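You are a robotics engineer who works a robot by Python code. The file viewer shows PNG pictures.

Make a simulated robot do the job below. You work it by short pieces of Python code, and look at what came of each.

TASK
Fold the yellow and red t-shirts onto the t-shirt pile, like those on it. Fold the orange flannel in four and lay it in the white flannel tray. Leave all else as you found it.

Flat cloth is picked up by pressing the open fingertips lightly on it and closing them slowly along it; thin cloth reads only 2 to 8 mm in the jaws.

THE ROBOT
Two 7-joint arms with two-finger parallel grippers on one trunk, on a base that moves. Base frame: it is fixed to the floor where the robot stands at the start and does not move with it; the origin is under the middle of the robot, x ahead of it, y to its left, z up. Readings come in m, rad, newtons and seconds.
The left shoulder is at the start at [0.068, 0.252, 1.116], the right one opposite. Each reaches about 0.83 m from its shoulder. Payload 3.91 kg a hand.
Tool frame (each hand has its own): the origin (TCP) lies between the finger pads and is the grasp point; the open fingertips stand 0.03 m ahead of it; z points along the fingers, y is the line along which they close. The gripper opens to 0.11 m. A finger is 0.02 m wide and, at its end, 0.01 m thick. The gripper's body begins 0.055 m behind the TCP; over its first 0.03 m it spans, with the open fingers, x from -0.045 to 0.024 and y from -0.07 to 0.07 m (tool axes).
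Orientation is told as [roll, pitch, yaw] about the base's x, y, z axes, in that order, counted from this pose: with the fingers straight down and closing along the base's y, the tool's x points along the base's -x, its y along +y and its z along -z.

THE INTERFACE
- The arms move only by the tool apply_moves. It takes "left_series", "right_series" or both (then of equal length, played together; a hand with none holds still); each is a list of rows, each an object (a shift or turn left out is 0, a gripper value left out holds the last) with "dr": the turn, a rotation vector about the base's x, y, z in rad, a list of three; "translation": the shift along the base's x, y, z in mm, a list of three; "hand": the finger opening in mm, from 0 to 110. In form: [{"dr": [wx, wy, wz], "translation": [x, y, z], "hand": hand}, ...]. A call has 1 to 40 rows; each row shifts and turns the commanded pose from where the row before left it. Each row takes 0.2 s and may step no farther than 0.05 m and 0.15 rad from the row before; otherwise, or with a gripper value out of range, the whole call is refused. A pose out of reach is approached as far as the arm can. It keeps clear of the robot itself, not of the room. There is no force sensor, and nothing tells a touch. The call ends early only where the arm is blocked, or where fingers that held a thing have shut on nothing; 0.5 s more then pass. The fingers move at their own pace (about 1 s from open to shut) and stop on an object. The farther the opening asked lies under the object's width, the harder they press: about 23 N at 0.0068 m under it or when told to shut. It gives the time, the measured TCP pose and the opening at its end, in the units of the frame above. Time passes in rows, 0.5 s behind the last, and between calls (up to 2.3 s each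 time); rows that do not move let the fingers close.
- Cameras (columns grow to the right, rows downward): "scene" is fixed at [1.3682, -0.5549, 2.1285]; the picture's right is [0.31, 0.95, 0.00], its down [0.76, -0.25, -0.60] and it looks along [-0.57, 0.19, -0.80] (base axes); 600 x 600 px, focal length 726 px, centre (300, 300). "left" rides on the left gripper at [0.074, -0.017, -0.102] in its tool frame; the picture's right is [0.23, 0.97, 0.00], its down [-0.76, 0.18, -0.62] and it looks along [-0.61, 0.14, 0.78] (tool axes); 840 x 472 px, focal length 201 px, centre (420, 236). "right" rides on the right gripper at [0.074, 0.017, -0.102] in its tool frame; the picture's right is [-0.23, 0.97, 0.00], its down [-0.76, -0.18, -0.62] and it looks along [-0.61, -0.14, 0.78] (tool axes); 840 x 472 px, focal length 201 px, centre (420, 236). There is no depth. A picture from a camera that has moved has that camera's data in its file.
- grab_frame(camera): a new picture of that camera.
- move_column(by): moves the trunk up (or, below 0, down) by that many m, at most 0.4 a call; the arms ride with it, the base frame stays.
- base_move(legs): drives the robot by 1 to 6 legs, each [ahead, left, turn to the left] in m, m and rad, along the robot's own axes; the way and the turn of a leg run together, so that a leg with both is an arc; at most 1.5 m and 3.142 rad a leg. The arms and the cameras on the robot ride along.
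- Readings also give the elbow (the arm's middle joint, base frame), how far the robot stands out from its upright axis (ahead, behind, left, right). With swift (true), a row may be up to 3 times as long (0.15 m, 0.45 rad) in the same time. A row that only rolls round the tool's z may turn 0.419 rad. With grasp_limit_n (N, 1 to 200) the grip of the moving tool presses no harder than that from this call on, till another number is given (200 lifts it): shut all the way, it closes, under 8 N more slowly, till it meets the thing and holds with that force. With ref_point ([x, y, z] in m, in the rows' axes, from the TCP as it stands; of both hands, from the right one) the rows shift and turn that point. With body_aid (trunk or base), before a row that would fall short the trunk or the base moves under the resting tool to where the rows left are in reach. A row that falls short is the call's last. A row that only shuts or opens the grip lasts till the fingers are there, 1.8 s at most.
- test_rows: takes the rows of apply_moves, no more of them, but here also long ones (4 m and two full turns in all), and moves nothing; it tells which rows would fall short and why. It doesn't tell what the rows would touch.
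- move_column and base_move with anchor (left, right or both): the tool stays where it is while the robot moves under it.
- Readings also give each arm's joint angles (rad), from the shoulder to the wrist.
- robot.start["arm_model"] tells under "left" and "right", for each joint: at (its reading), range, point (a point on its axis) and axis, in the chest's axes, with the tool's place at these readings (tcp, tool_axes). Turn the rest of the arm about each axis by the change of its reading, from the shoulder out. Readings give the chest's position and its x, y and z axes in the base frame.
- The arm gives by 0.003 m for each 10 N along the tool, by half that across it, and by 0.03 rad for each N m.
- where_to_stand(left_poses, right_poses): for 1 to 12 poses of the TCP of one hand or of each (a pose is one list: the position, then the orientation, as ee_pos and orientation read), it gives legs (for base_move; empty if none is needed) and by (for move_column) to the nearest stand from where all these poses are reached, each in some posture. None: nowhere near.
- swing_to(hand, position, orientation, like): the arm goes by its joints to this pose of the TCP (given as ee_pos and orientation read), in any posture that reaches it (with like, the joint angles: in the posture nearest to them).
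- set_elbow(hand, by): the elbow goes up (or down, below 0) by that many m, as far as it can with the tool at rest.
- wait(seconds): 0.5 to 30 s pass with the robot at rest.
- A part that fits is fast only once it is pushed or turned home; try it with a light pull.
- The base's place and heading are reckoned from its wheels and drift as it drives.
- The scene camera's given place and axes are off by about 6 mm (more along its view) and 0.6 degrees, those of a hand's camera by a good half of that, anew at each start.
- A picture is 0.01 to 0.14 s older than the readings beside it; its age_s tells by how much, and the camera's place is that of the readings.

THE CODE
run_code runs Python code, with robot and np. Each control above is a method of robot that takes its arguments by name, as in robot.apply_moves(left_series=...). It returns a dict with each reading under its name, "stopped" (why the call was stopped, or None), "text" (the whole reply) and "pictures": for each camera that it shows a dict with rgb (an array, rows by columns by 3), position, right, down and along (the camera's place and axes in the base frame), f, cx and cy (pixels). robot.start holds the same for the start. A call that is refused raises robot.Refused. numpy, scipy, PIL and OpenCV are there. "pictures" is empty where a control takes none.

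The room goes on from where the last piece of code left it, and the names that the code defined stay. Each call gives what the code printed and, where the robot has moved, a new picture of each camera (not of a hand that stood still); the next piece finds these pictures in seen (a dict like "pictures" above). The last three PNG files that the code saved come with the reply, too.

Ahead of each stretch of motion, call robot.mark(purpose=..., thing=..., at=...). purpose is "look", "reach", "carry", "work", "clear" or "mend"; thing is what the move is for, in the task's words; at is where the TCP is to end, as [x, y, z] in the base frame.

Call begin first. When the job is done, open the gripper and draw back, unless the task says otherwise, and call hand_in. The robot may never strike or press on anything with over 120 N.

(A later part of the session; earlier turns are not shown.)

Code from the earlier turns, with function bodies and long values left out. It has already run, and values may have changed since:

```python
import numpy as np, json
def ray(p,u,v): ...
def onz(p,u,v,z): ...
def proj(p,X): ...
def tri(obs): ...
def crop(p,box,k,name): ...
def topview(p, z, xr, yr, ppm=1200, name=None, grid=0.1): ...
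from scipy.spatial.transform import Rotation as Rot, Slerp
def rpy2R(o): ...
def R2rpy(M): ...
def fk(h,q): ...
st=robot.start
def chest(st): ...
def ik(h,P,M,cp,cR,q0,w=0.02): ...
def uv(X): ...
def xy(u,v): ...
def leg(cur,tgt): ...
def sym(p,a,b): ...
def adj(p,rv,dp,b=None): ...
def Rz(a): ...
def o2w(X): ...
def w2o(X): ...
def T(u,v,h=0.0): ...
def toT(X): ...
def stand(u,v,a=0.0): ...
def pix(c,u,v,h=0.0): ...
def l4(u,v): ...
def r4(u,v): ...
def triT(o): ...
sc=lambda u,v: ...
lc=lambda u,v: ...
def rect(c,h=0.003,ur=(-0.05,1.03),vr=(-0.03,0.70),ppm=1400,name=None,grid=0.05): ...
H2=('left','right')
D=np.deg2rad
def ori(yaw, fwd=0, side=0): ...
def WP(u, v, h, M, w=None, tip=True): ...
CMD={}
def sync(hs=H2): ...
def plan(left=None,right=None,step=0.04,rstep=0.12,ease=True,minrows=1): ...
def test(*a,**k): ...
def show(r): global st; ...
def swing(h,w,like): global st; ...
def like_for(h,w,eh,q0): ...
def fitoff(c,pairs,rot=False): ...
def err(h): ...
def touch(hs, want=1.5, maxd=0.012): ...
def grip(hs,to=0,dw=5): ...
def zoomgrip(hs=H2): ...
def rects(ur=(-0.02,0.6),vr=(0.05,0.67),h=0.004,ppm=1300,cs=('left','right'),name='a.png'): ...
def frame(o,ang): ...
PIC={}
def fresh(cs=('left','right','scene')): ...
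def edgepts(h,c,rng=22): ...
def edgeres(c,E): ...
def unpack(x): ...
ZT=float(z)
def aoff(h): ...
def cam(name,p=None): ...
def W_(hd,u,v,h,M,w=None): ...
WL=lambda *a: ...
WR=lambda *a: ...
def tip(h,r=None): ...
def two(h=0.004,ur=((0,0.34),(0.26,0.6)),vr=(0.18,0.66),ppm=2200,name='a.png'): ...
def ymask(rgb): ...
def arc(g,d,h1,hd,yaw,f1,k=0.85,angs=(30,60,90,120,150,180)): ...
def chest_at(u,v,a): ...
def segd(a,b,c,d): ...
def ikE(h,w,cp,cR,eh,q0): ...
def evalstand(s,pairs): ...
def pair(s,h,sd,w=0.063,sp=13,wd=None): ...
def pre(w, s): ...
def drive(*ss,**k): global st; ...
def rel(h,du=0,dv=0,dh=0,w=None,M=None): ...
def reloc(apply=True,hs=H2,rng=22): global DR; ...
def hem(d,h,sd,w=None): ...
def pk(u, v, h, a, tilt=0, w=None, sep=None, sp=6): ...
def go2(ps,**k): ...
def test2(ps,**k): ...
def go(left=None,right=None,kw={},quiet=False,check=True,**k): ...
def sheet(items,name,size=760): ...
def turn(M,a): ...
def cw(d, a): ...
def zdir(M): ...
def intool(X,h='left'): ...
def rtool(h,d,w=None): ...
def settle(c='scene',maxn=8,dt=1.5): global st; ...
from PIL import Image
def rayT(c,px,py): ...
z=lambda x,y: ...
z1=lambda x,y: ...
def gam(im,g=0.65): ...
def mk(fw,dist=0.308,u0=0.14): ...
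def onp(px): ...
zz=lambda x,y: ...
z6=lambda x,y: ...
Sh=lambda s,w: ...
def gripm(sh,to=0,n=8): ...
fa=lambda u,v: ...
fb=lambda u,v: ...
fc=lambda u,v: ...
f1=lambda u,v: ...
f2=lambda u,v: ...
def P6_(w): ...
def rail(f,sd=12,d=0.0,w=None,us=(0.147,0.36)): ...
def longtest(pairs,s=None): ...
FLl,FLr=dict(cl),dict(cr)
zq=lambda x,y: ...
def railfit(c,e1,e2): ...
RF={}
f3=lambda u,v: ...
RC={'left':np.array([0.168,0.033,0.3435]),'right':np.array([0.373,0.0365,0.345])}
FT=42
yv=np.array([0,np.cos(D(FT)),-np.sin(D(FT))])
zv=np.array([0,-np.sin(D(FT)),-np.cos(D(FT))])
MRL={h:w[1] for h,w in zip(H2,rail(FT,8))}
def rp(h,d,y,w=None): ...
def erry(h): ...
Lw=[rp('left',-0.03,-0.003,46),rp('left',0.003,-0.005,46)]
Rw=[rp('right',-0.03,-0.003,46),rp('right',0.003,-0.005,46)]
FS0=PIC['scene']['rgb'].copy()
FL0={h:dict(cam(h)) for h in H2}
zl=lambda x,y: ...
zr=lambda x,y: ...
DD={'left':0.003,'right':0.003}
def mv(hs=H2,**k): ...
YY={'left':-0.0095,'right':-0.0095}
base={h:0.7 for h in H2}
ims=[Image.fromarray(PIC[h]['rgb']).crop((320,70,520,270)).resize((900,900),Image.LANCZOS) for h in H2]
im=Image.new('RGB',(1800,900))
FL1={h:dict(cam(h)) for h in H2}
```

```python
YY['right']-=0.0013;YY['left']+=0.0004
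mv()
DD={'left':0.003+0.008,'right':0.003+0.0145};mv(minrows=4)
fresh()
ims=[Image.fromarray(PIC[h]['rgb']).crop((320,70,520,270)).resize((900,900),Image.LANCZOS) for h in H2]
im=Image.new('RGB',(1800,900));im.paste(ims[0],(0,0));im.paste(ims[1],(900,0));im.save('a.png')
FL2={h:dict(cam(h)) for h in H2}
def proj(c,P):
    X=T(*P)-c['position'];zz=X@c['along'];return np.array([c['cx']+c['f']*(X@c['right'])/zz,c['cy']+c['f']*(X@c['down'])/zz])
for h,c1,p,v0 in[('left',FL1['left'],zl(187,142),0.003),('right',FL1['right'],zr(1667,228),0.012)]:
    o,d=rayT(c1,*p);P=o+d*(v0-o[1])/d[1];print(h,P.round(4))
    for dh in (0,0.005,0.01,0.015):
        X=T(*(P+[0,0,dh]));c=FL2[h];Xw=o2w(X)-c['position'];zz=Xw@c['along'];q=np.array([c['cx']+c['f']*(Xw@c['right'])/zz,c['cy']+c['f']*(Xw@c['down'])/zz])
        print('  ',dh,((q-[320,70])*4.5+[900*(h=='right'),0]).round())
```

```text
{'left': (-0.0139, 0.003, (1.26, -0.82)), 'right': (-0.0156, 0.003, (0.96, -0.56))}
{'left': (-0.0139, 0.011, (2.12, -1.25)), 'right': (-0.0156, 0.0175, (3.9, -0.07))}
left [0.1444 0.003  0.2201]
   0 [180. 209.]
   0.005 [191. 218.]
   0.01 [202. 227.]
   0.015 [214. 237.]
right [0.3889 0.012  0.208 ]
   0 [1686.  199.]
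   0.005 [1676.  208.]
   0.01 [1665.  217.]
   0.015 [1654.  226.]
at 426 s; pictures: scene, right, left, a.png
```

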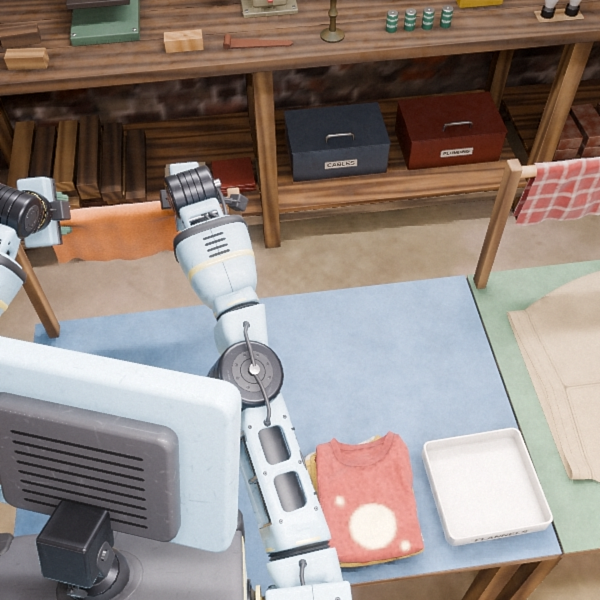

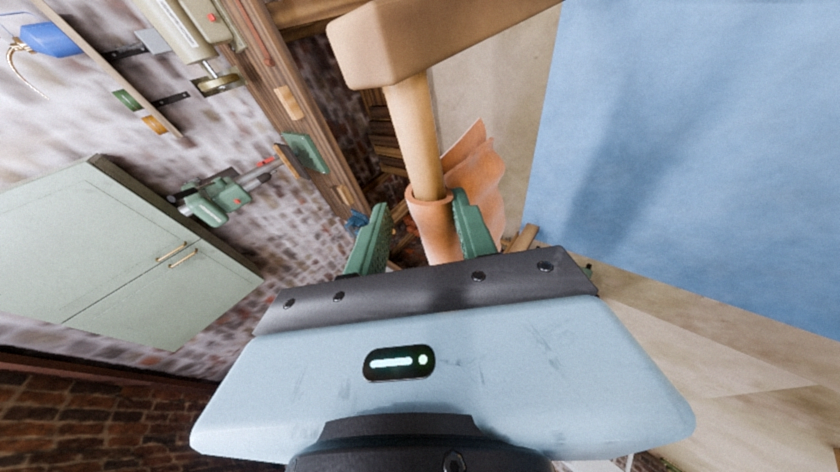

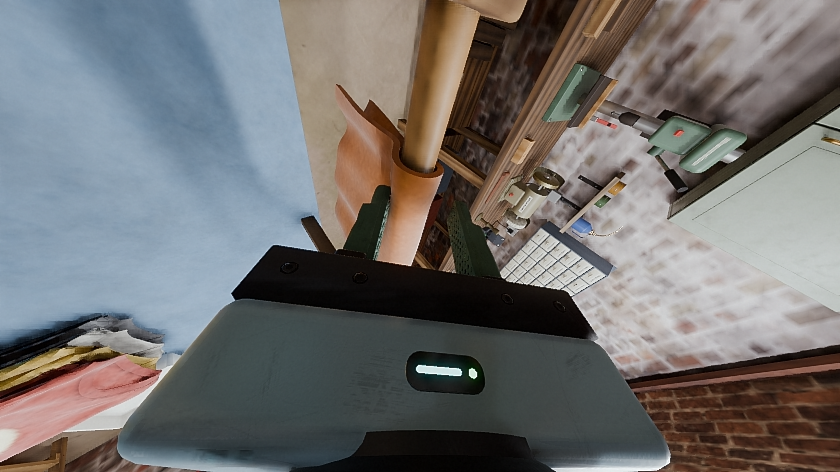

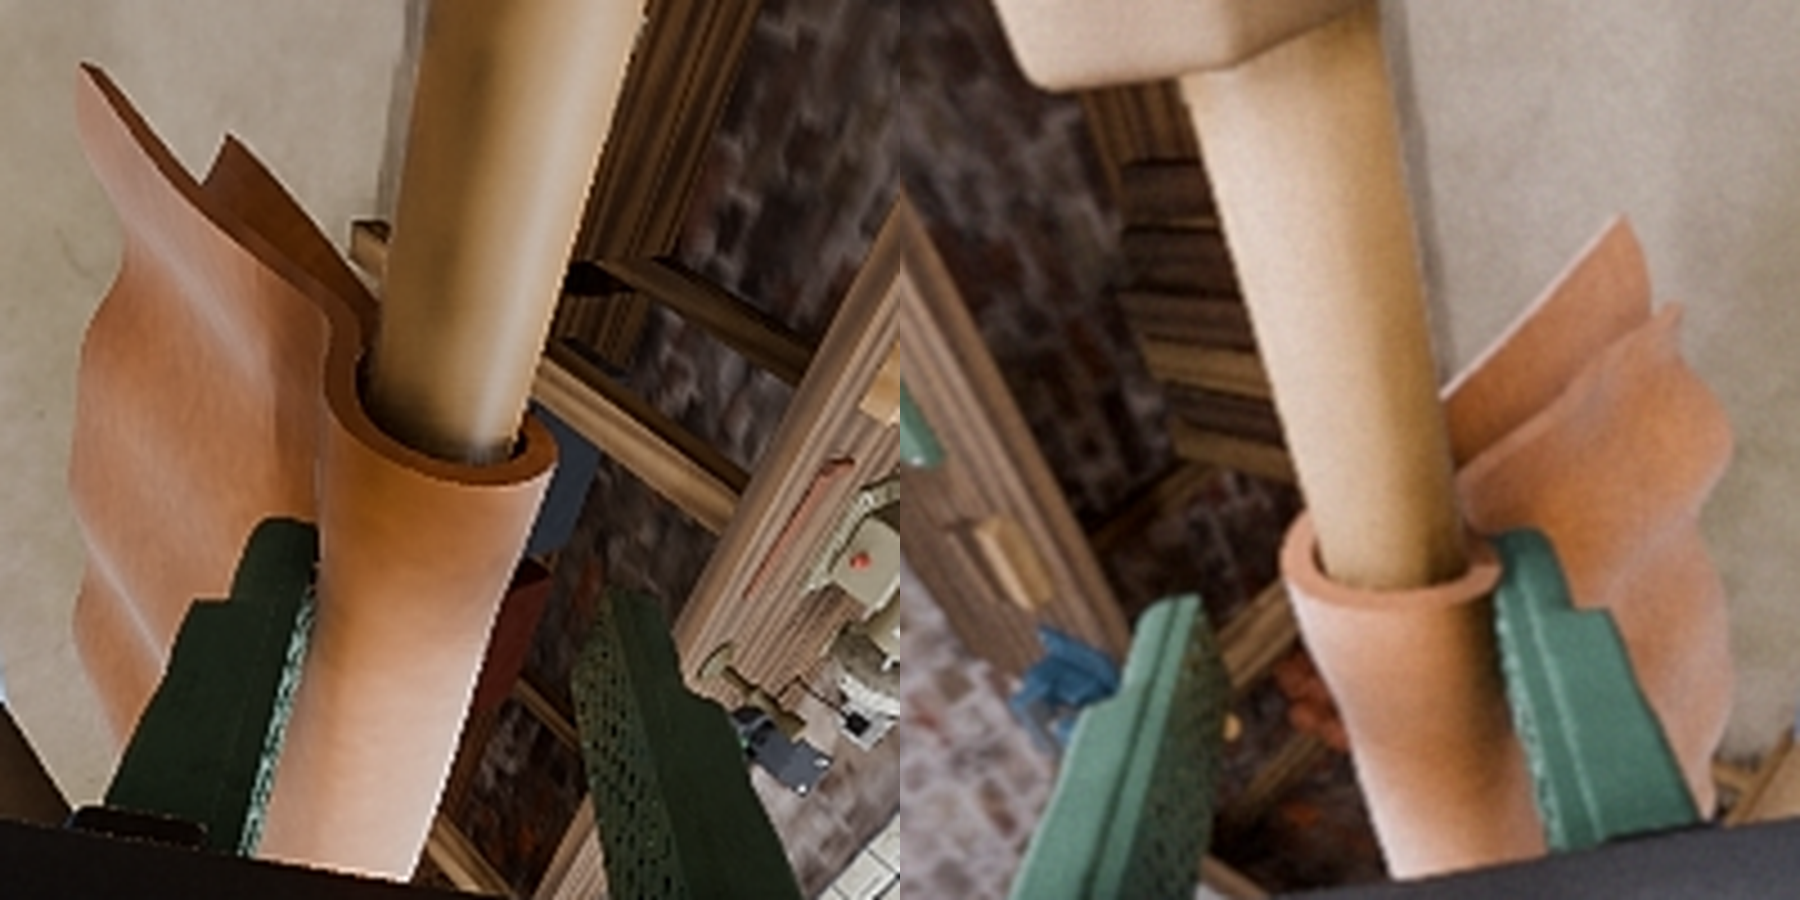

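```python
def rayT(c,px,py):
    d=c['along']+np.array(c['right'])*(px-c['cx'])/c['f']+np.array(c['down'])*(py-c['cy'])/c['f']
    w=lambda X:np.r_[uv(X),X[2]-ZT]
    o=w(c['position']);return o,(w(c['position']+d)-o)/np.linalg.norm(d)
for h,p1,p2,v0,pf1,pf2 in[('left',zl(187,142),zl(230,135),0.004,zl(55,68),zl(82,63)),('right',zr(1667,228),zr(1623,213),0.011,zr(1695,275),zr(1680,305))]:
    o,d=rayT(FL1[h],*p1);P=o+d*(v0-o[1])/d[1];o,d=rayT(FL2[h],*p2);print(h,'back',P.round(4),[(o+d*(P[0]+du-o[0])/d[0]).round(4) for du in(-0.002,0,0.002)])
    o,d=rayT(FL1[h],*pf1);Pf=o+d*(v0+0.02-o[1])/d[1];o,d=rayT(FL2[h],*pf2);print(h,'front',Pf.round(4),[(o+d*(vv-o[1])/d[1]).round(4) for vv in(0.01,0.02,0.03)])
im=Image.new('RGB',(1500,560))
for i,a_ in enumerate([FS0,PIC['scene']['rgb']]): im.paste(Image.fromarray(a_).crop((40,190,190,300)).resize((750,550),Image.LANCZOS),(750*i,0))
im.save('b.png')
```

```text
left back [0.1318 0.004  0.2239] [array([ 0.1298, -0.0095,  0.2191]), array([ 0.1318, -0.0135,  0.2125]), array([ 0.1338, -0.0175,  0.2059])]
left front [0.1251 0.024  0.2047] [array([0.1263, 0.01  , 0.1886]), array([0.1207, 0.02  , 0.2113]), array([0.1151, 0.03  , 0.2339])]
right back [0.3794 0.011  0.213 ] [array([ 0.3774, -0.0159,  0.1849]), array([ 0.3794, -0.013 ,  0.1903]), array([ 0.3814, -0.0101,  0.1957])]
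right front [0.3806 0.031  0.2399] [array([0.3642, 0.01  , 0.2049]), array([0.374 , 0.02  , 0.2261]), array([0.3839, 0.03  , 0.2473])]
at 426 s; pictures: b.png
```

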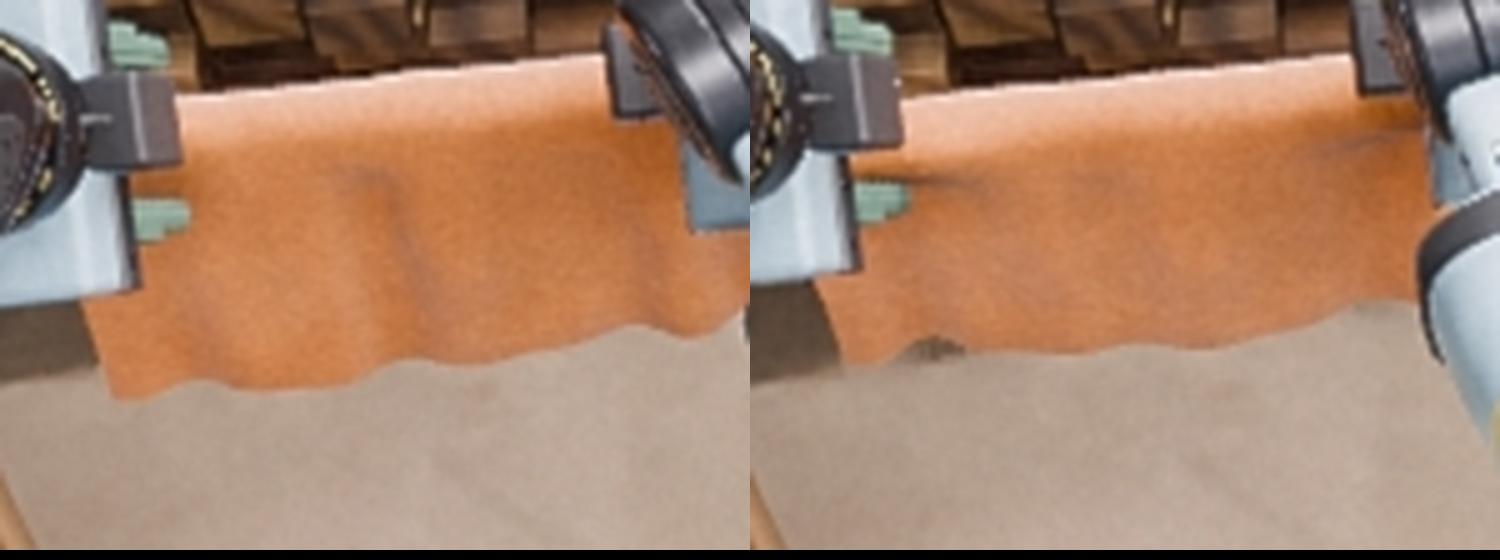

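```python
YY={'left':-0.0139+0.0016+0.0112,'right':-0.0156+0.0031+0.0106}
robot.mark(purpose='work',thing='orange flannel',at=rp('left',DD['left'],YY['left'])[0].tolist())
go([rp('left',DD['left'],YY['left'],25)],[rp('right',DD['right'],YY['right'],25)],minrows=5,ease=False,kw=dict(grasp_limit_n=9),quiet=True)
r=robot.apply_moves(left_series=[{'hand':0}],right_series=[{'hand':0}]);show(r)
for h in H2: CMD[h]=CMD[h][:2]+(0,)
print([erry(h) for h in H2]);zoomgrip()
```

```text
t 427.9 stopped None
left tip [0.1584 0.0265 0.3381] err mm [0.5 1.3 0.5] w 0.0274 q [2.37, 0.16, -1.48, 0.72, 1.39, -1.19, -1.02] elb [-0.01  0.43  0.4 ]
right tip [0.3717 0.0245 0.3345] err mm [-0.1  0.8  0.1] w 0.0271 q [2.31, 0.08, -1.29, 0.57, 1.24, -1.22, -1.13] elb [0.51 0.43 0.39]
base [0.26   0.8209] -0.009 chest z 1.1273
[(np.float64(-0.15), np.float64(-0.5)), (np.float64(-0.28), np.float64(0.1))]
at 429 s; pictures: scene, right, left, g.png
```

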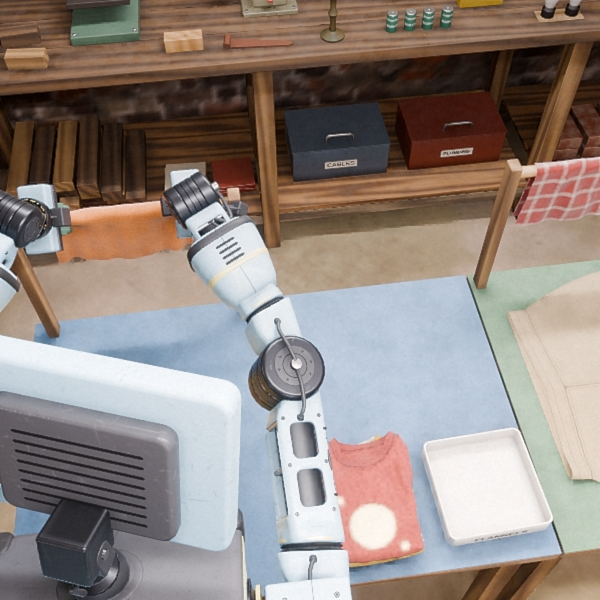

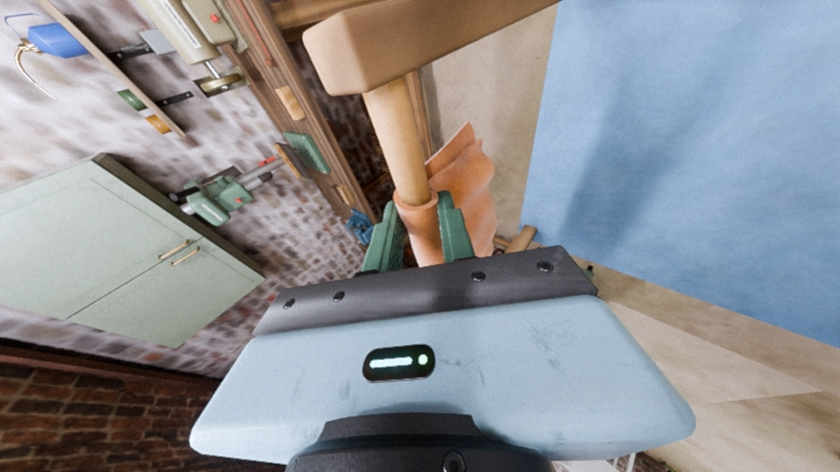

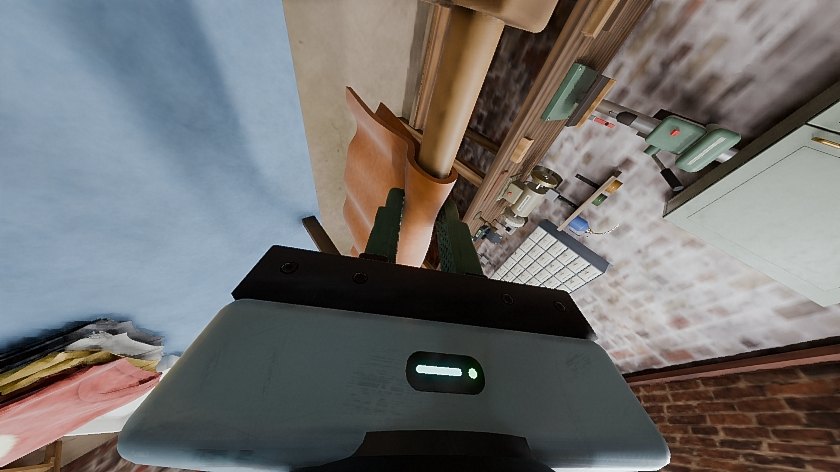

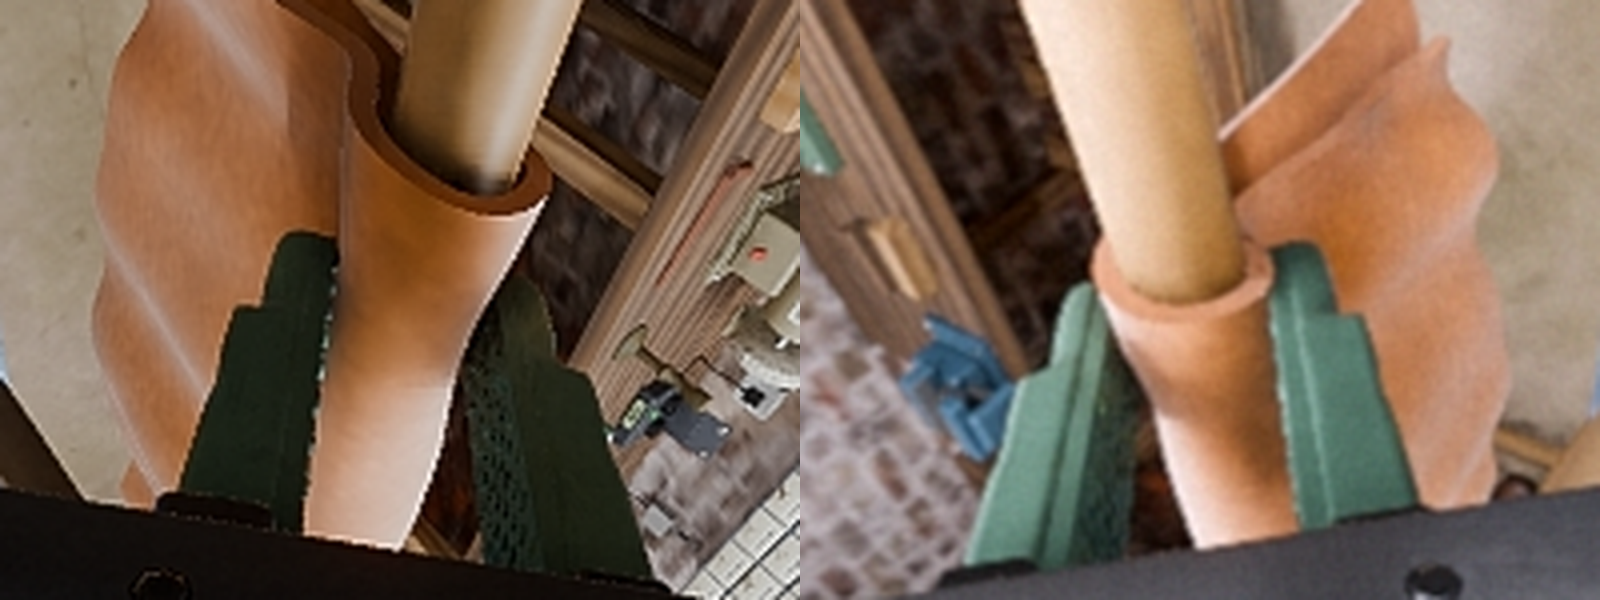

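```python
Lw=[rp('left',0.003,YY['left']),rp('left',-0.014,YY['left']),rp('left',-0.024,YY['left'])]
Rw=[rp('right',0.003,YY['right']),rp('right',-0.014,YY['right']),rp('right',-0.024,YY['right'])]
go(Lw,Rw,step=0.003);zoomgrip()
```

```text
t 432.2 stopped None
left tip [0.1589 0.0504 0.3635] err mm [ 1.1  1.8 -0.1] w 0.0124 q [2.44, 0.22, -1.52, 0.86, 1.43, -1.23, -0.94] elb [-0.03  0.44  0.42]
right tip [0.3717 0.0526 0.3654] err mm [0.1 0.7 0.3] w 0.0062 q [2.36, 0.17, -1.31, 0.77, 1.27, -1.3, -1.02] elb [0.54 0.44 0.4 ]
base [0.26  0.821] -0.009 chest z 1.1269
at 433 s; pictures: scene, right, left, g.png
```

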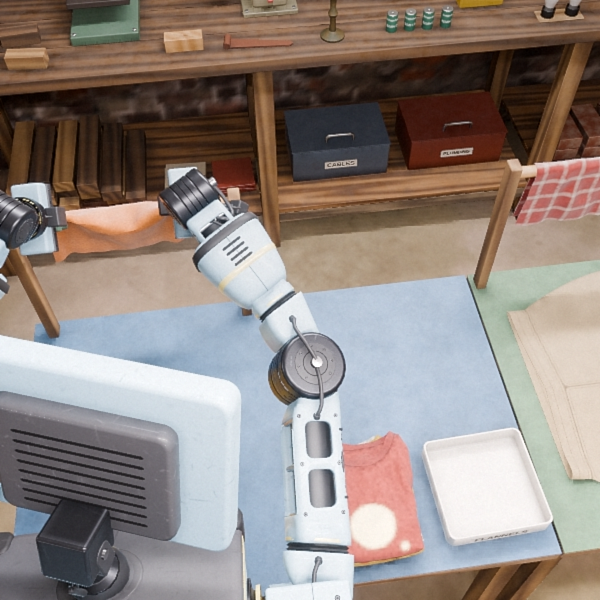

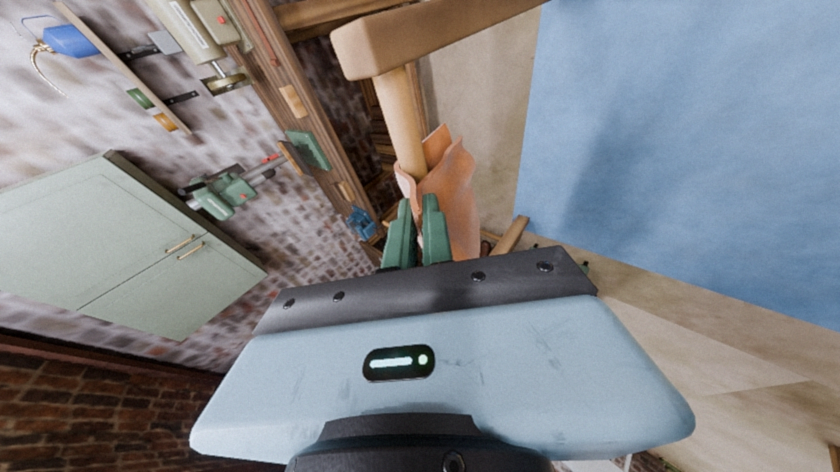

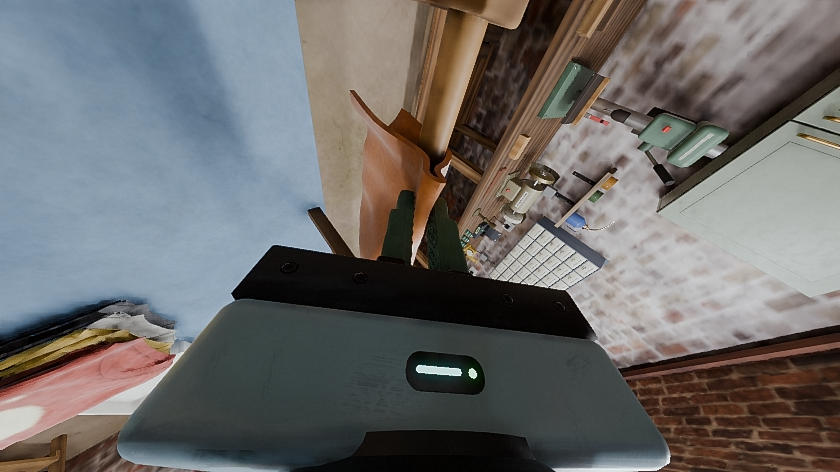

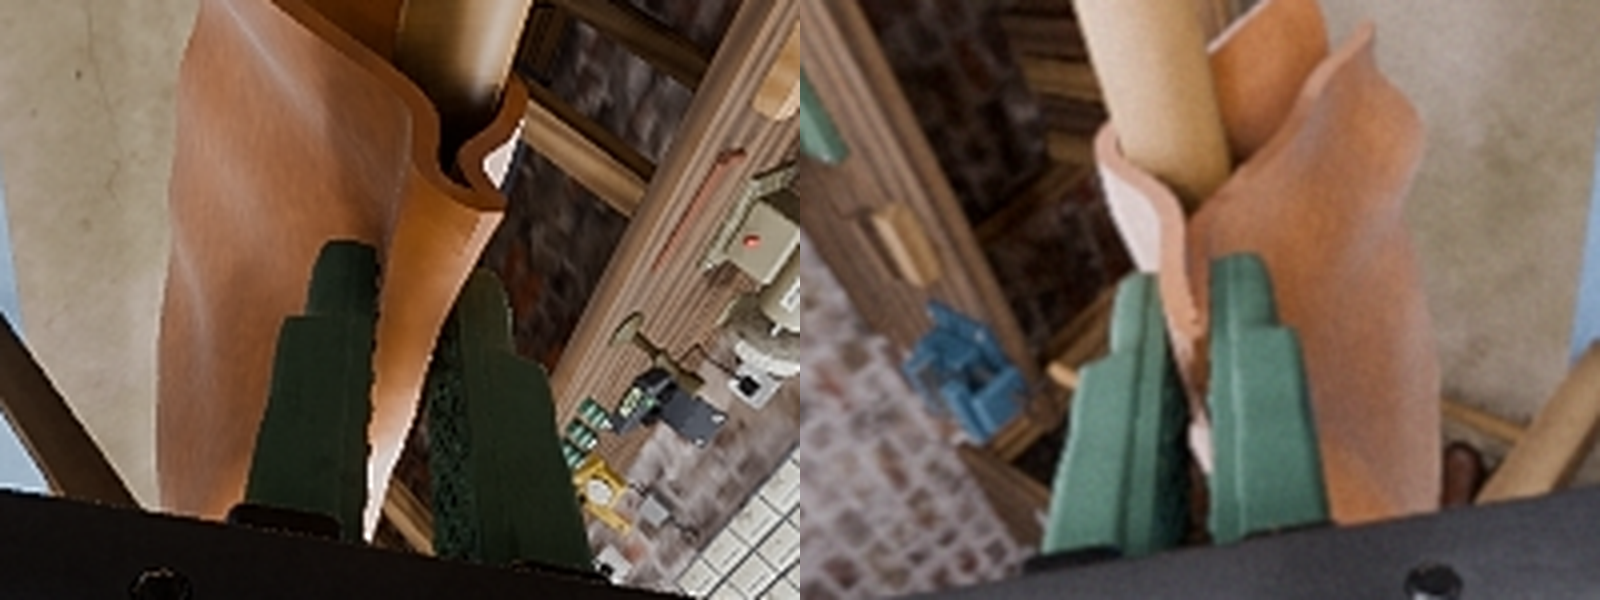

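```python
r=robot.apply_moves(left_series=[{'hand':0}],right_series=[{'hand':0}],grasp_limit_n=18);show(r);zoomgrip()
```

```text
t 433.3 stopped None
left tip [0.159  0.0503 0.3634] err mm [ 1.   1.9 -0.2] w 0.0106 q [2.44, 0.22, -1.52, 0.86, 1.43, -1.23, -0.94] elb [-0.03  0.44  0.42]
right tip [0.372  0.0525 0.3654] err mm [0.  1.  0.3] w 0.0053 q [2.36, 0.17, -1.31, 0.76, 1.27, -1.3, -1.02] elb [0.54 0.44 0.4 ]
base [0.26  0.821] -0.009 chest z 1.1269
at 434 s; pictures: scene, g.png
```

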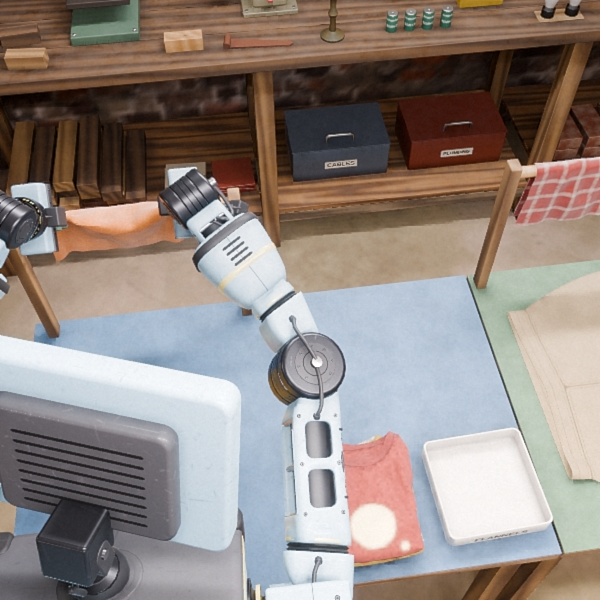

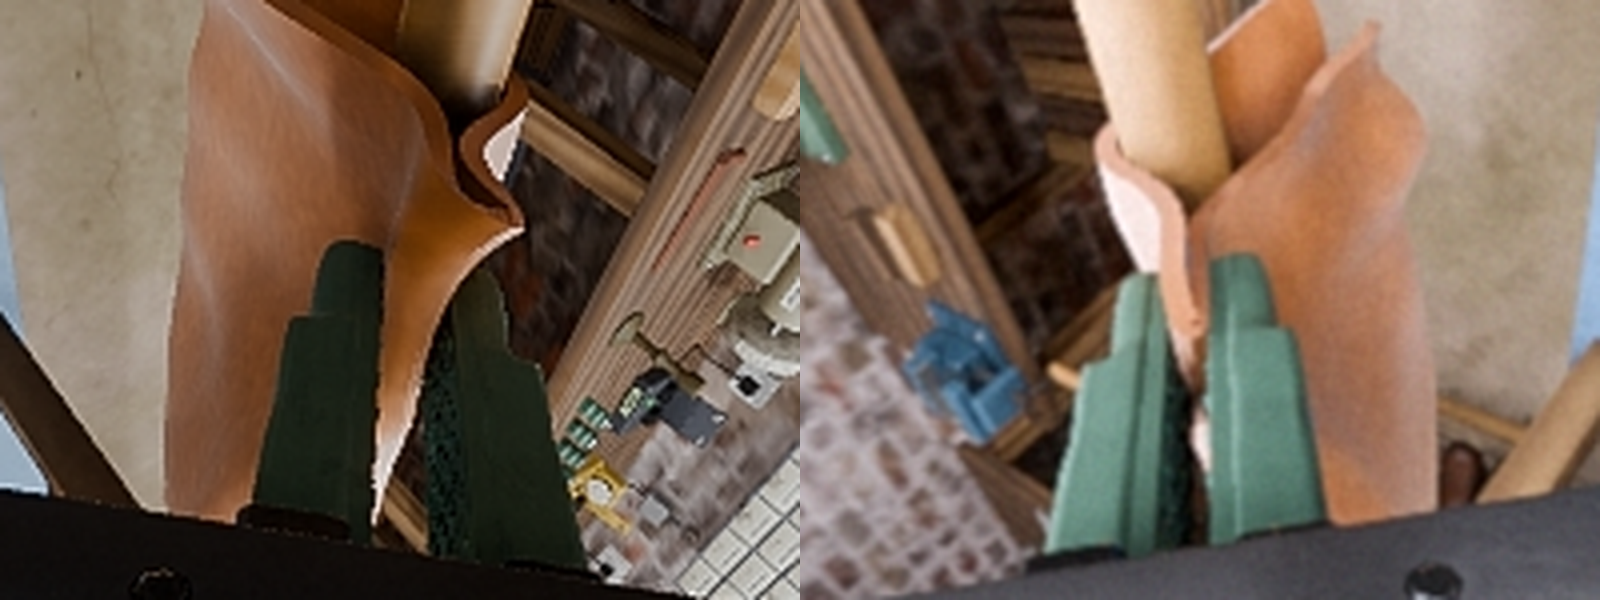

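```python
import inspect
fresh()
for h in ('left','right'):
    print(h, toT(tip(h)) if False else tip(h))
two()
```

```text
left [0.159  0.0503 0.3634]
right [0.372  0.0525 0.3654]
at 435 s; pictures: a.png
```

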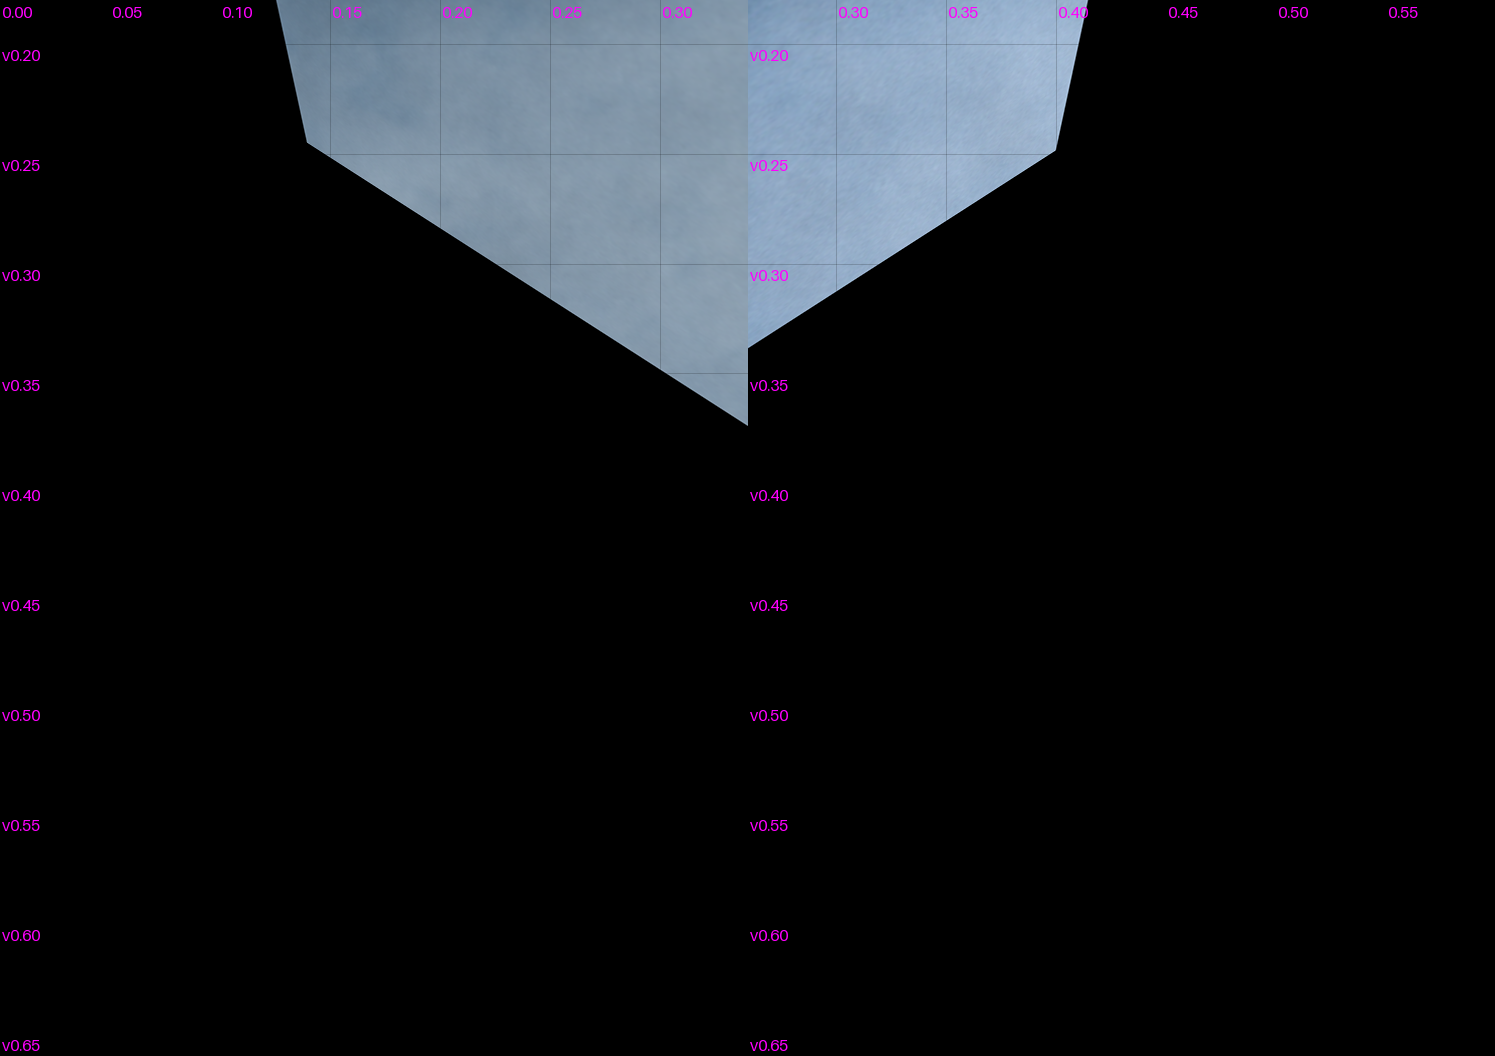

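```python
fresh()
im=Image.new('RGB',(1680,472))
for i,h in enumerate(H2): im.paste(Image.fromarray(PIC[h]['rgb']),(840*i,0))
im.save('a.png')
Image.fromarray(PIC['scene']['rgb']).resize((1200,1200),Image.LANCZOS).save('s.png')
zoomgrip()
print(st['text'])
```

```text
t: 433.3
left_ee_pos: [0.4042, -0.7033, 1.2052]
left_orientation: [0.742, -0.105, 1.3]
left_width: 0.0106
left_joint angles: [2.438, 0.225, -1.524, 0.855, 1.431, -1.234, -0.937]
left_elbow: [0.7341, -0.952, 1.2389]
right_ee_pos: [0.4384, -0.4823, 1.2062]
right_orientation: [-0.74, -0.103, -1.654]
right_width: 0.0053
right_joint angles: [2.36, 0.166, -1.312, 0.764, 1.267, -1.3, -1.025]
right_elbow: [0.8341, -0.3849, 1.2211]
left joints allow a turn about the tool's z of: [1.92, -4.014]
right joints allow a turn about the tool's z of: [4.189, -1.92]
trunk travel left (down, up): [-0.381, 0.133]
robot x, y, heading: [1.1588, -0.7309, 2.954]
stands out: [0.78, 0.3, 0.37, 0.35]
chest position: [1.1097, -0.7213, 1.1269]
chest axes: [[-0.8637, 0.1652, -0.4762], [-0.1879, -0.9822, 0.0], [-0.4678, 0.0895, 0.8793]]
at 435 s; pictures: a.png, s.png, g.png
```

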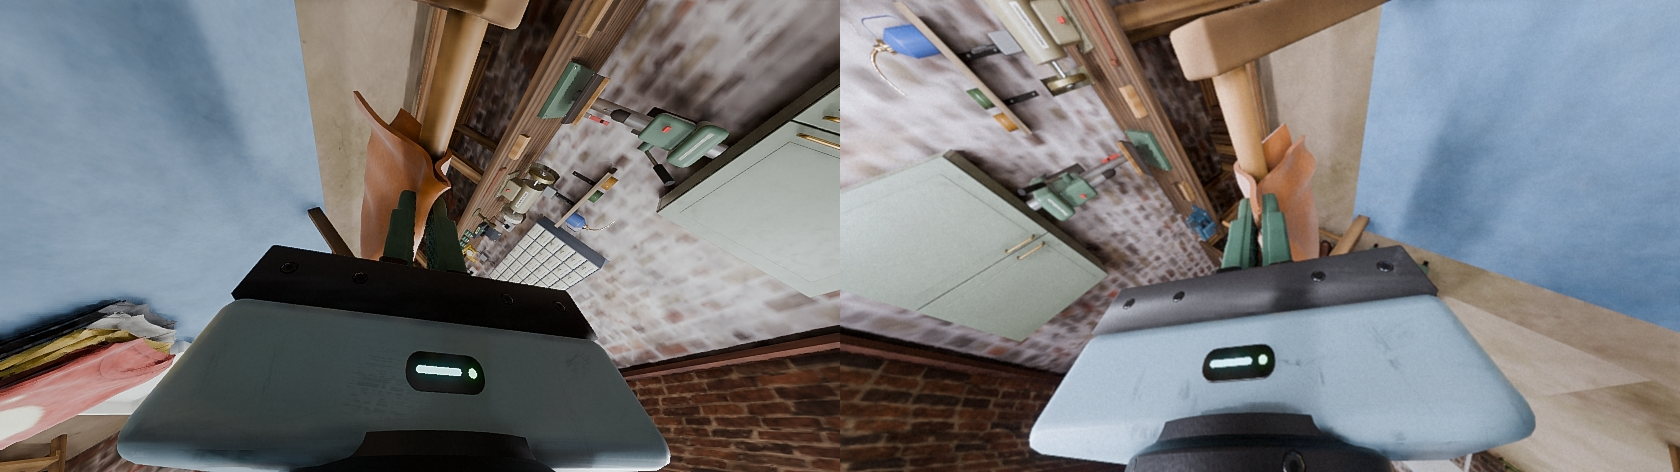

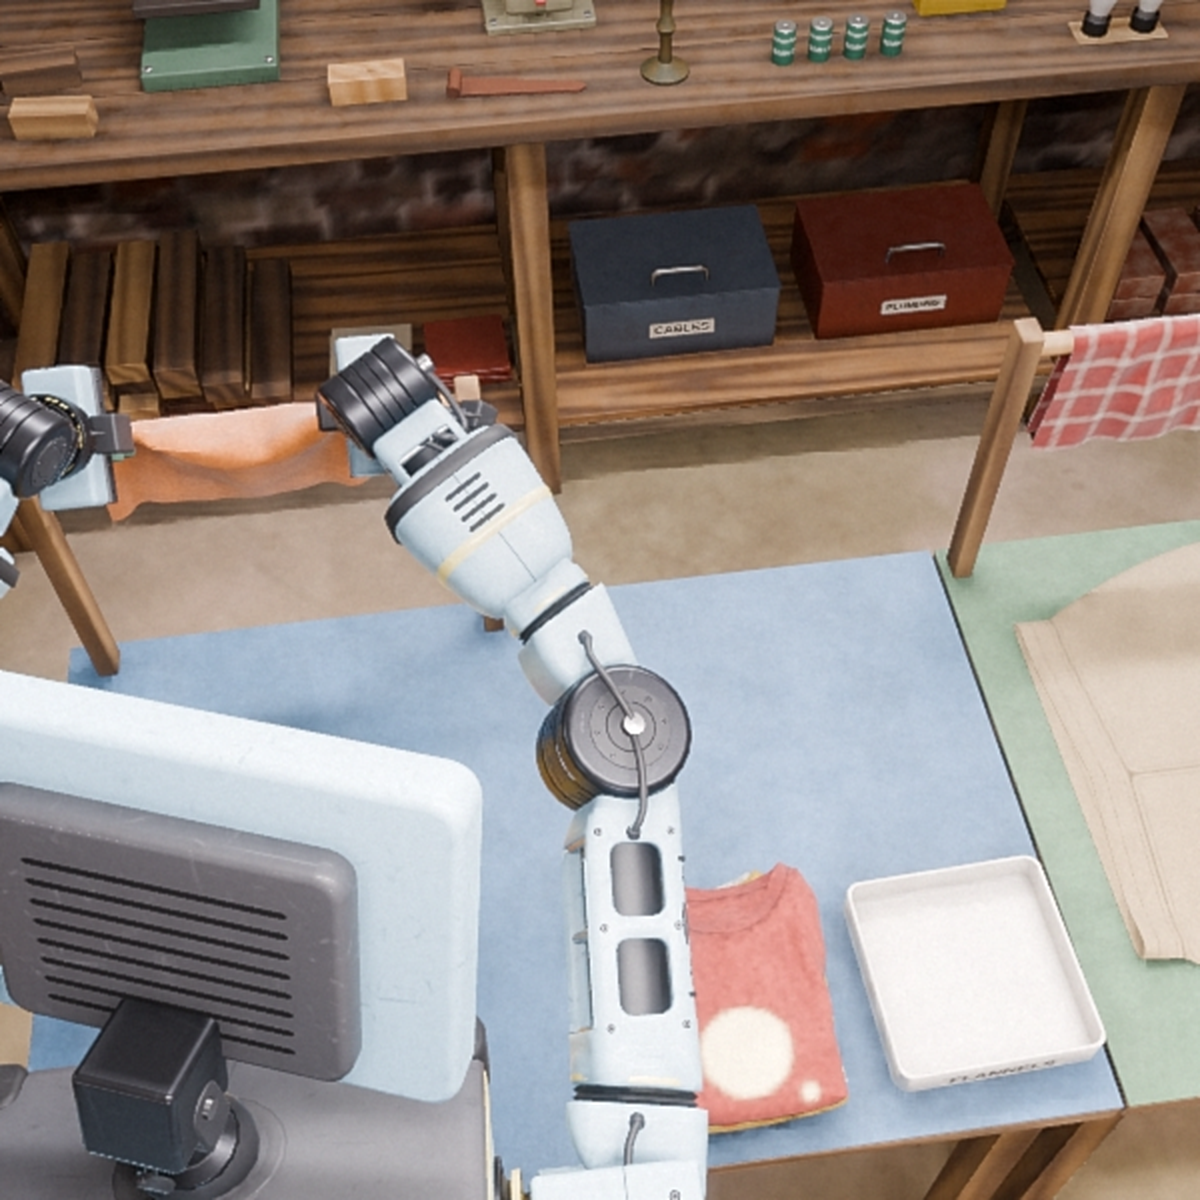

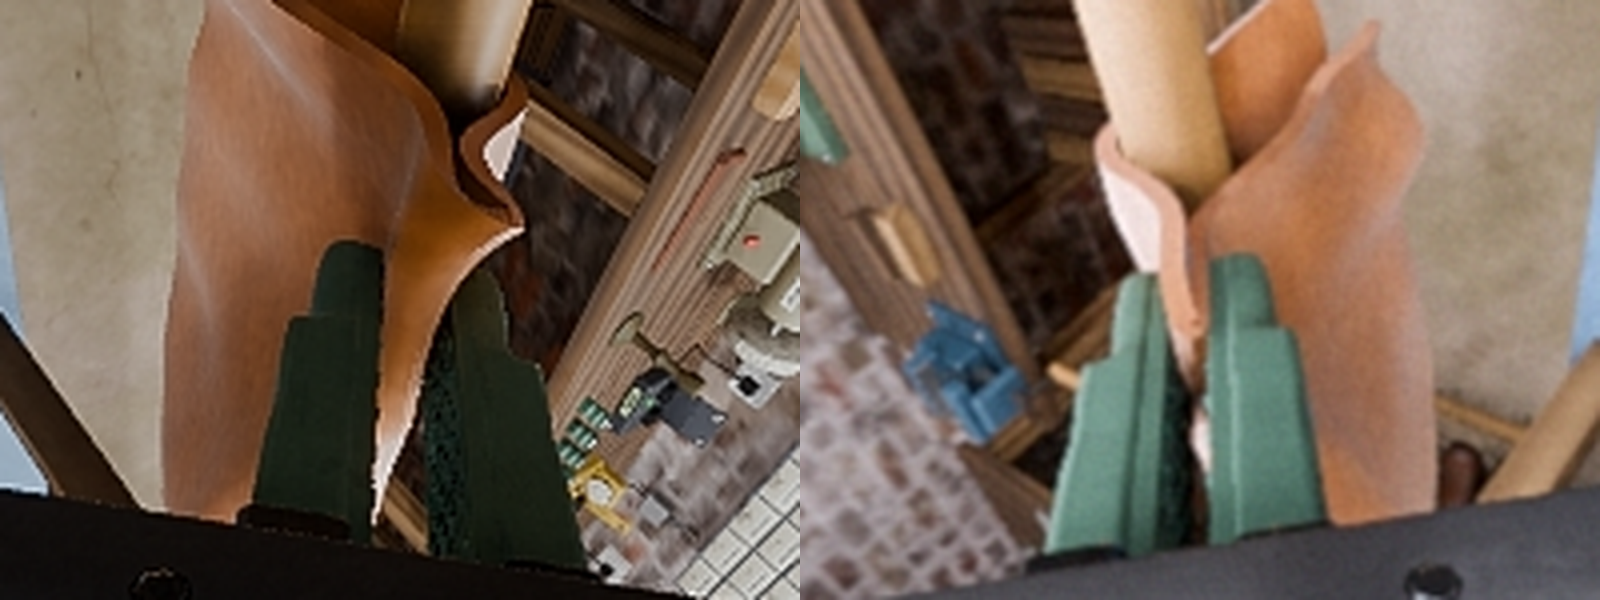

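```python
print({h:aoff(h) for h in H2})
def sb(u,v,h,a,tilt,w=None): return pk(u,v,h,a,tilt,w,sep=0.213,sp=8)
p0=sb(0.2655,0.0515,0.364,0,42)
for i,h in enumerate(H2): print(h,((p0[i][0]-CMD[h][0])*1000).round(1),np.degrees(Rot.from_matrix(p0[i][1]@CMD[h][1].T).magnitude()).round(1))
ps=[sb(0.2655,0.09,0.415,0,42),sb(0.2655,0.155,0.445,0,36),sb(0.2655,0.20,0.42,0,25)]
test2(ps,step=0.022)
```

```text
{'left': array([-0.0029,  0.0022, -0.0006]), 'right': array([ 0.0043, -0.0013,  0.0004])}
left [2.1 1.7 0.4] 0.0
right [-1.   1.2 -1.1] 0.0
rows 10
every row is in reach
at 435 s; pictures: scene
```

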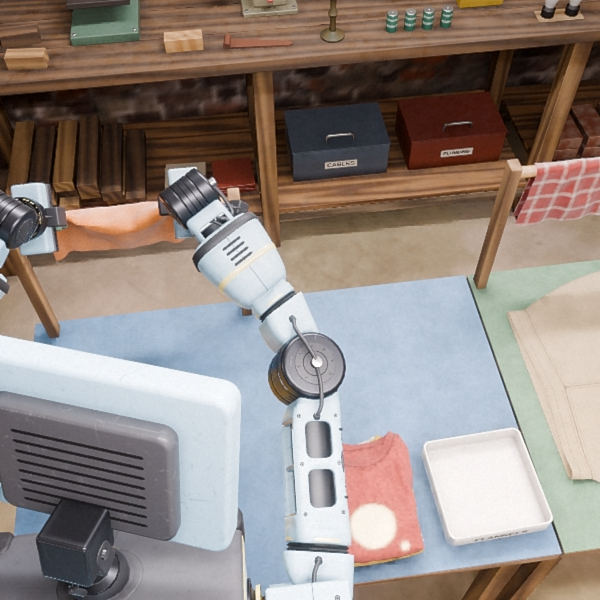

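```python
robot.mark(purpose='carry',thing='orange flannel',at=ps[-1][1][0].tolist())
go2(ps,step=0.022)
zoomgrip()
```

```text
t 437.8 stopped None
left tip [0.1608 0.2007 0.42  ] err mm [ 1.   1.7 -0. ] w 0.0106 q [2.6, 0.34, -1.42, 1.16, 1.67, -1.68, -0.73] elb [-0.07  0.47  0.47]
right tip [0.3733 0.1999 0.4203] err mm [0.1 1.3 0.3] w 0.0053 q [2.48, 0.3, -1.22, 1.1, 1.5, -1.78, -0.78] elb [0.59 0.46 0.44]
base [0.26  0.821] -0.009 chest z 1.1272
at 438 s; pictures: scene, right, left, g.png
```

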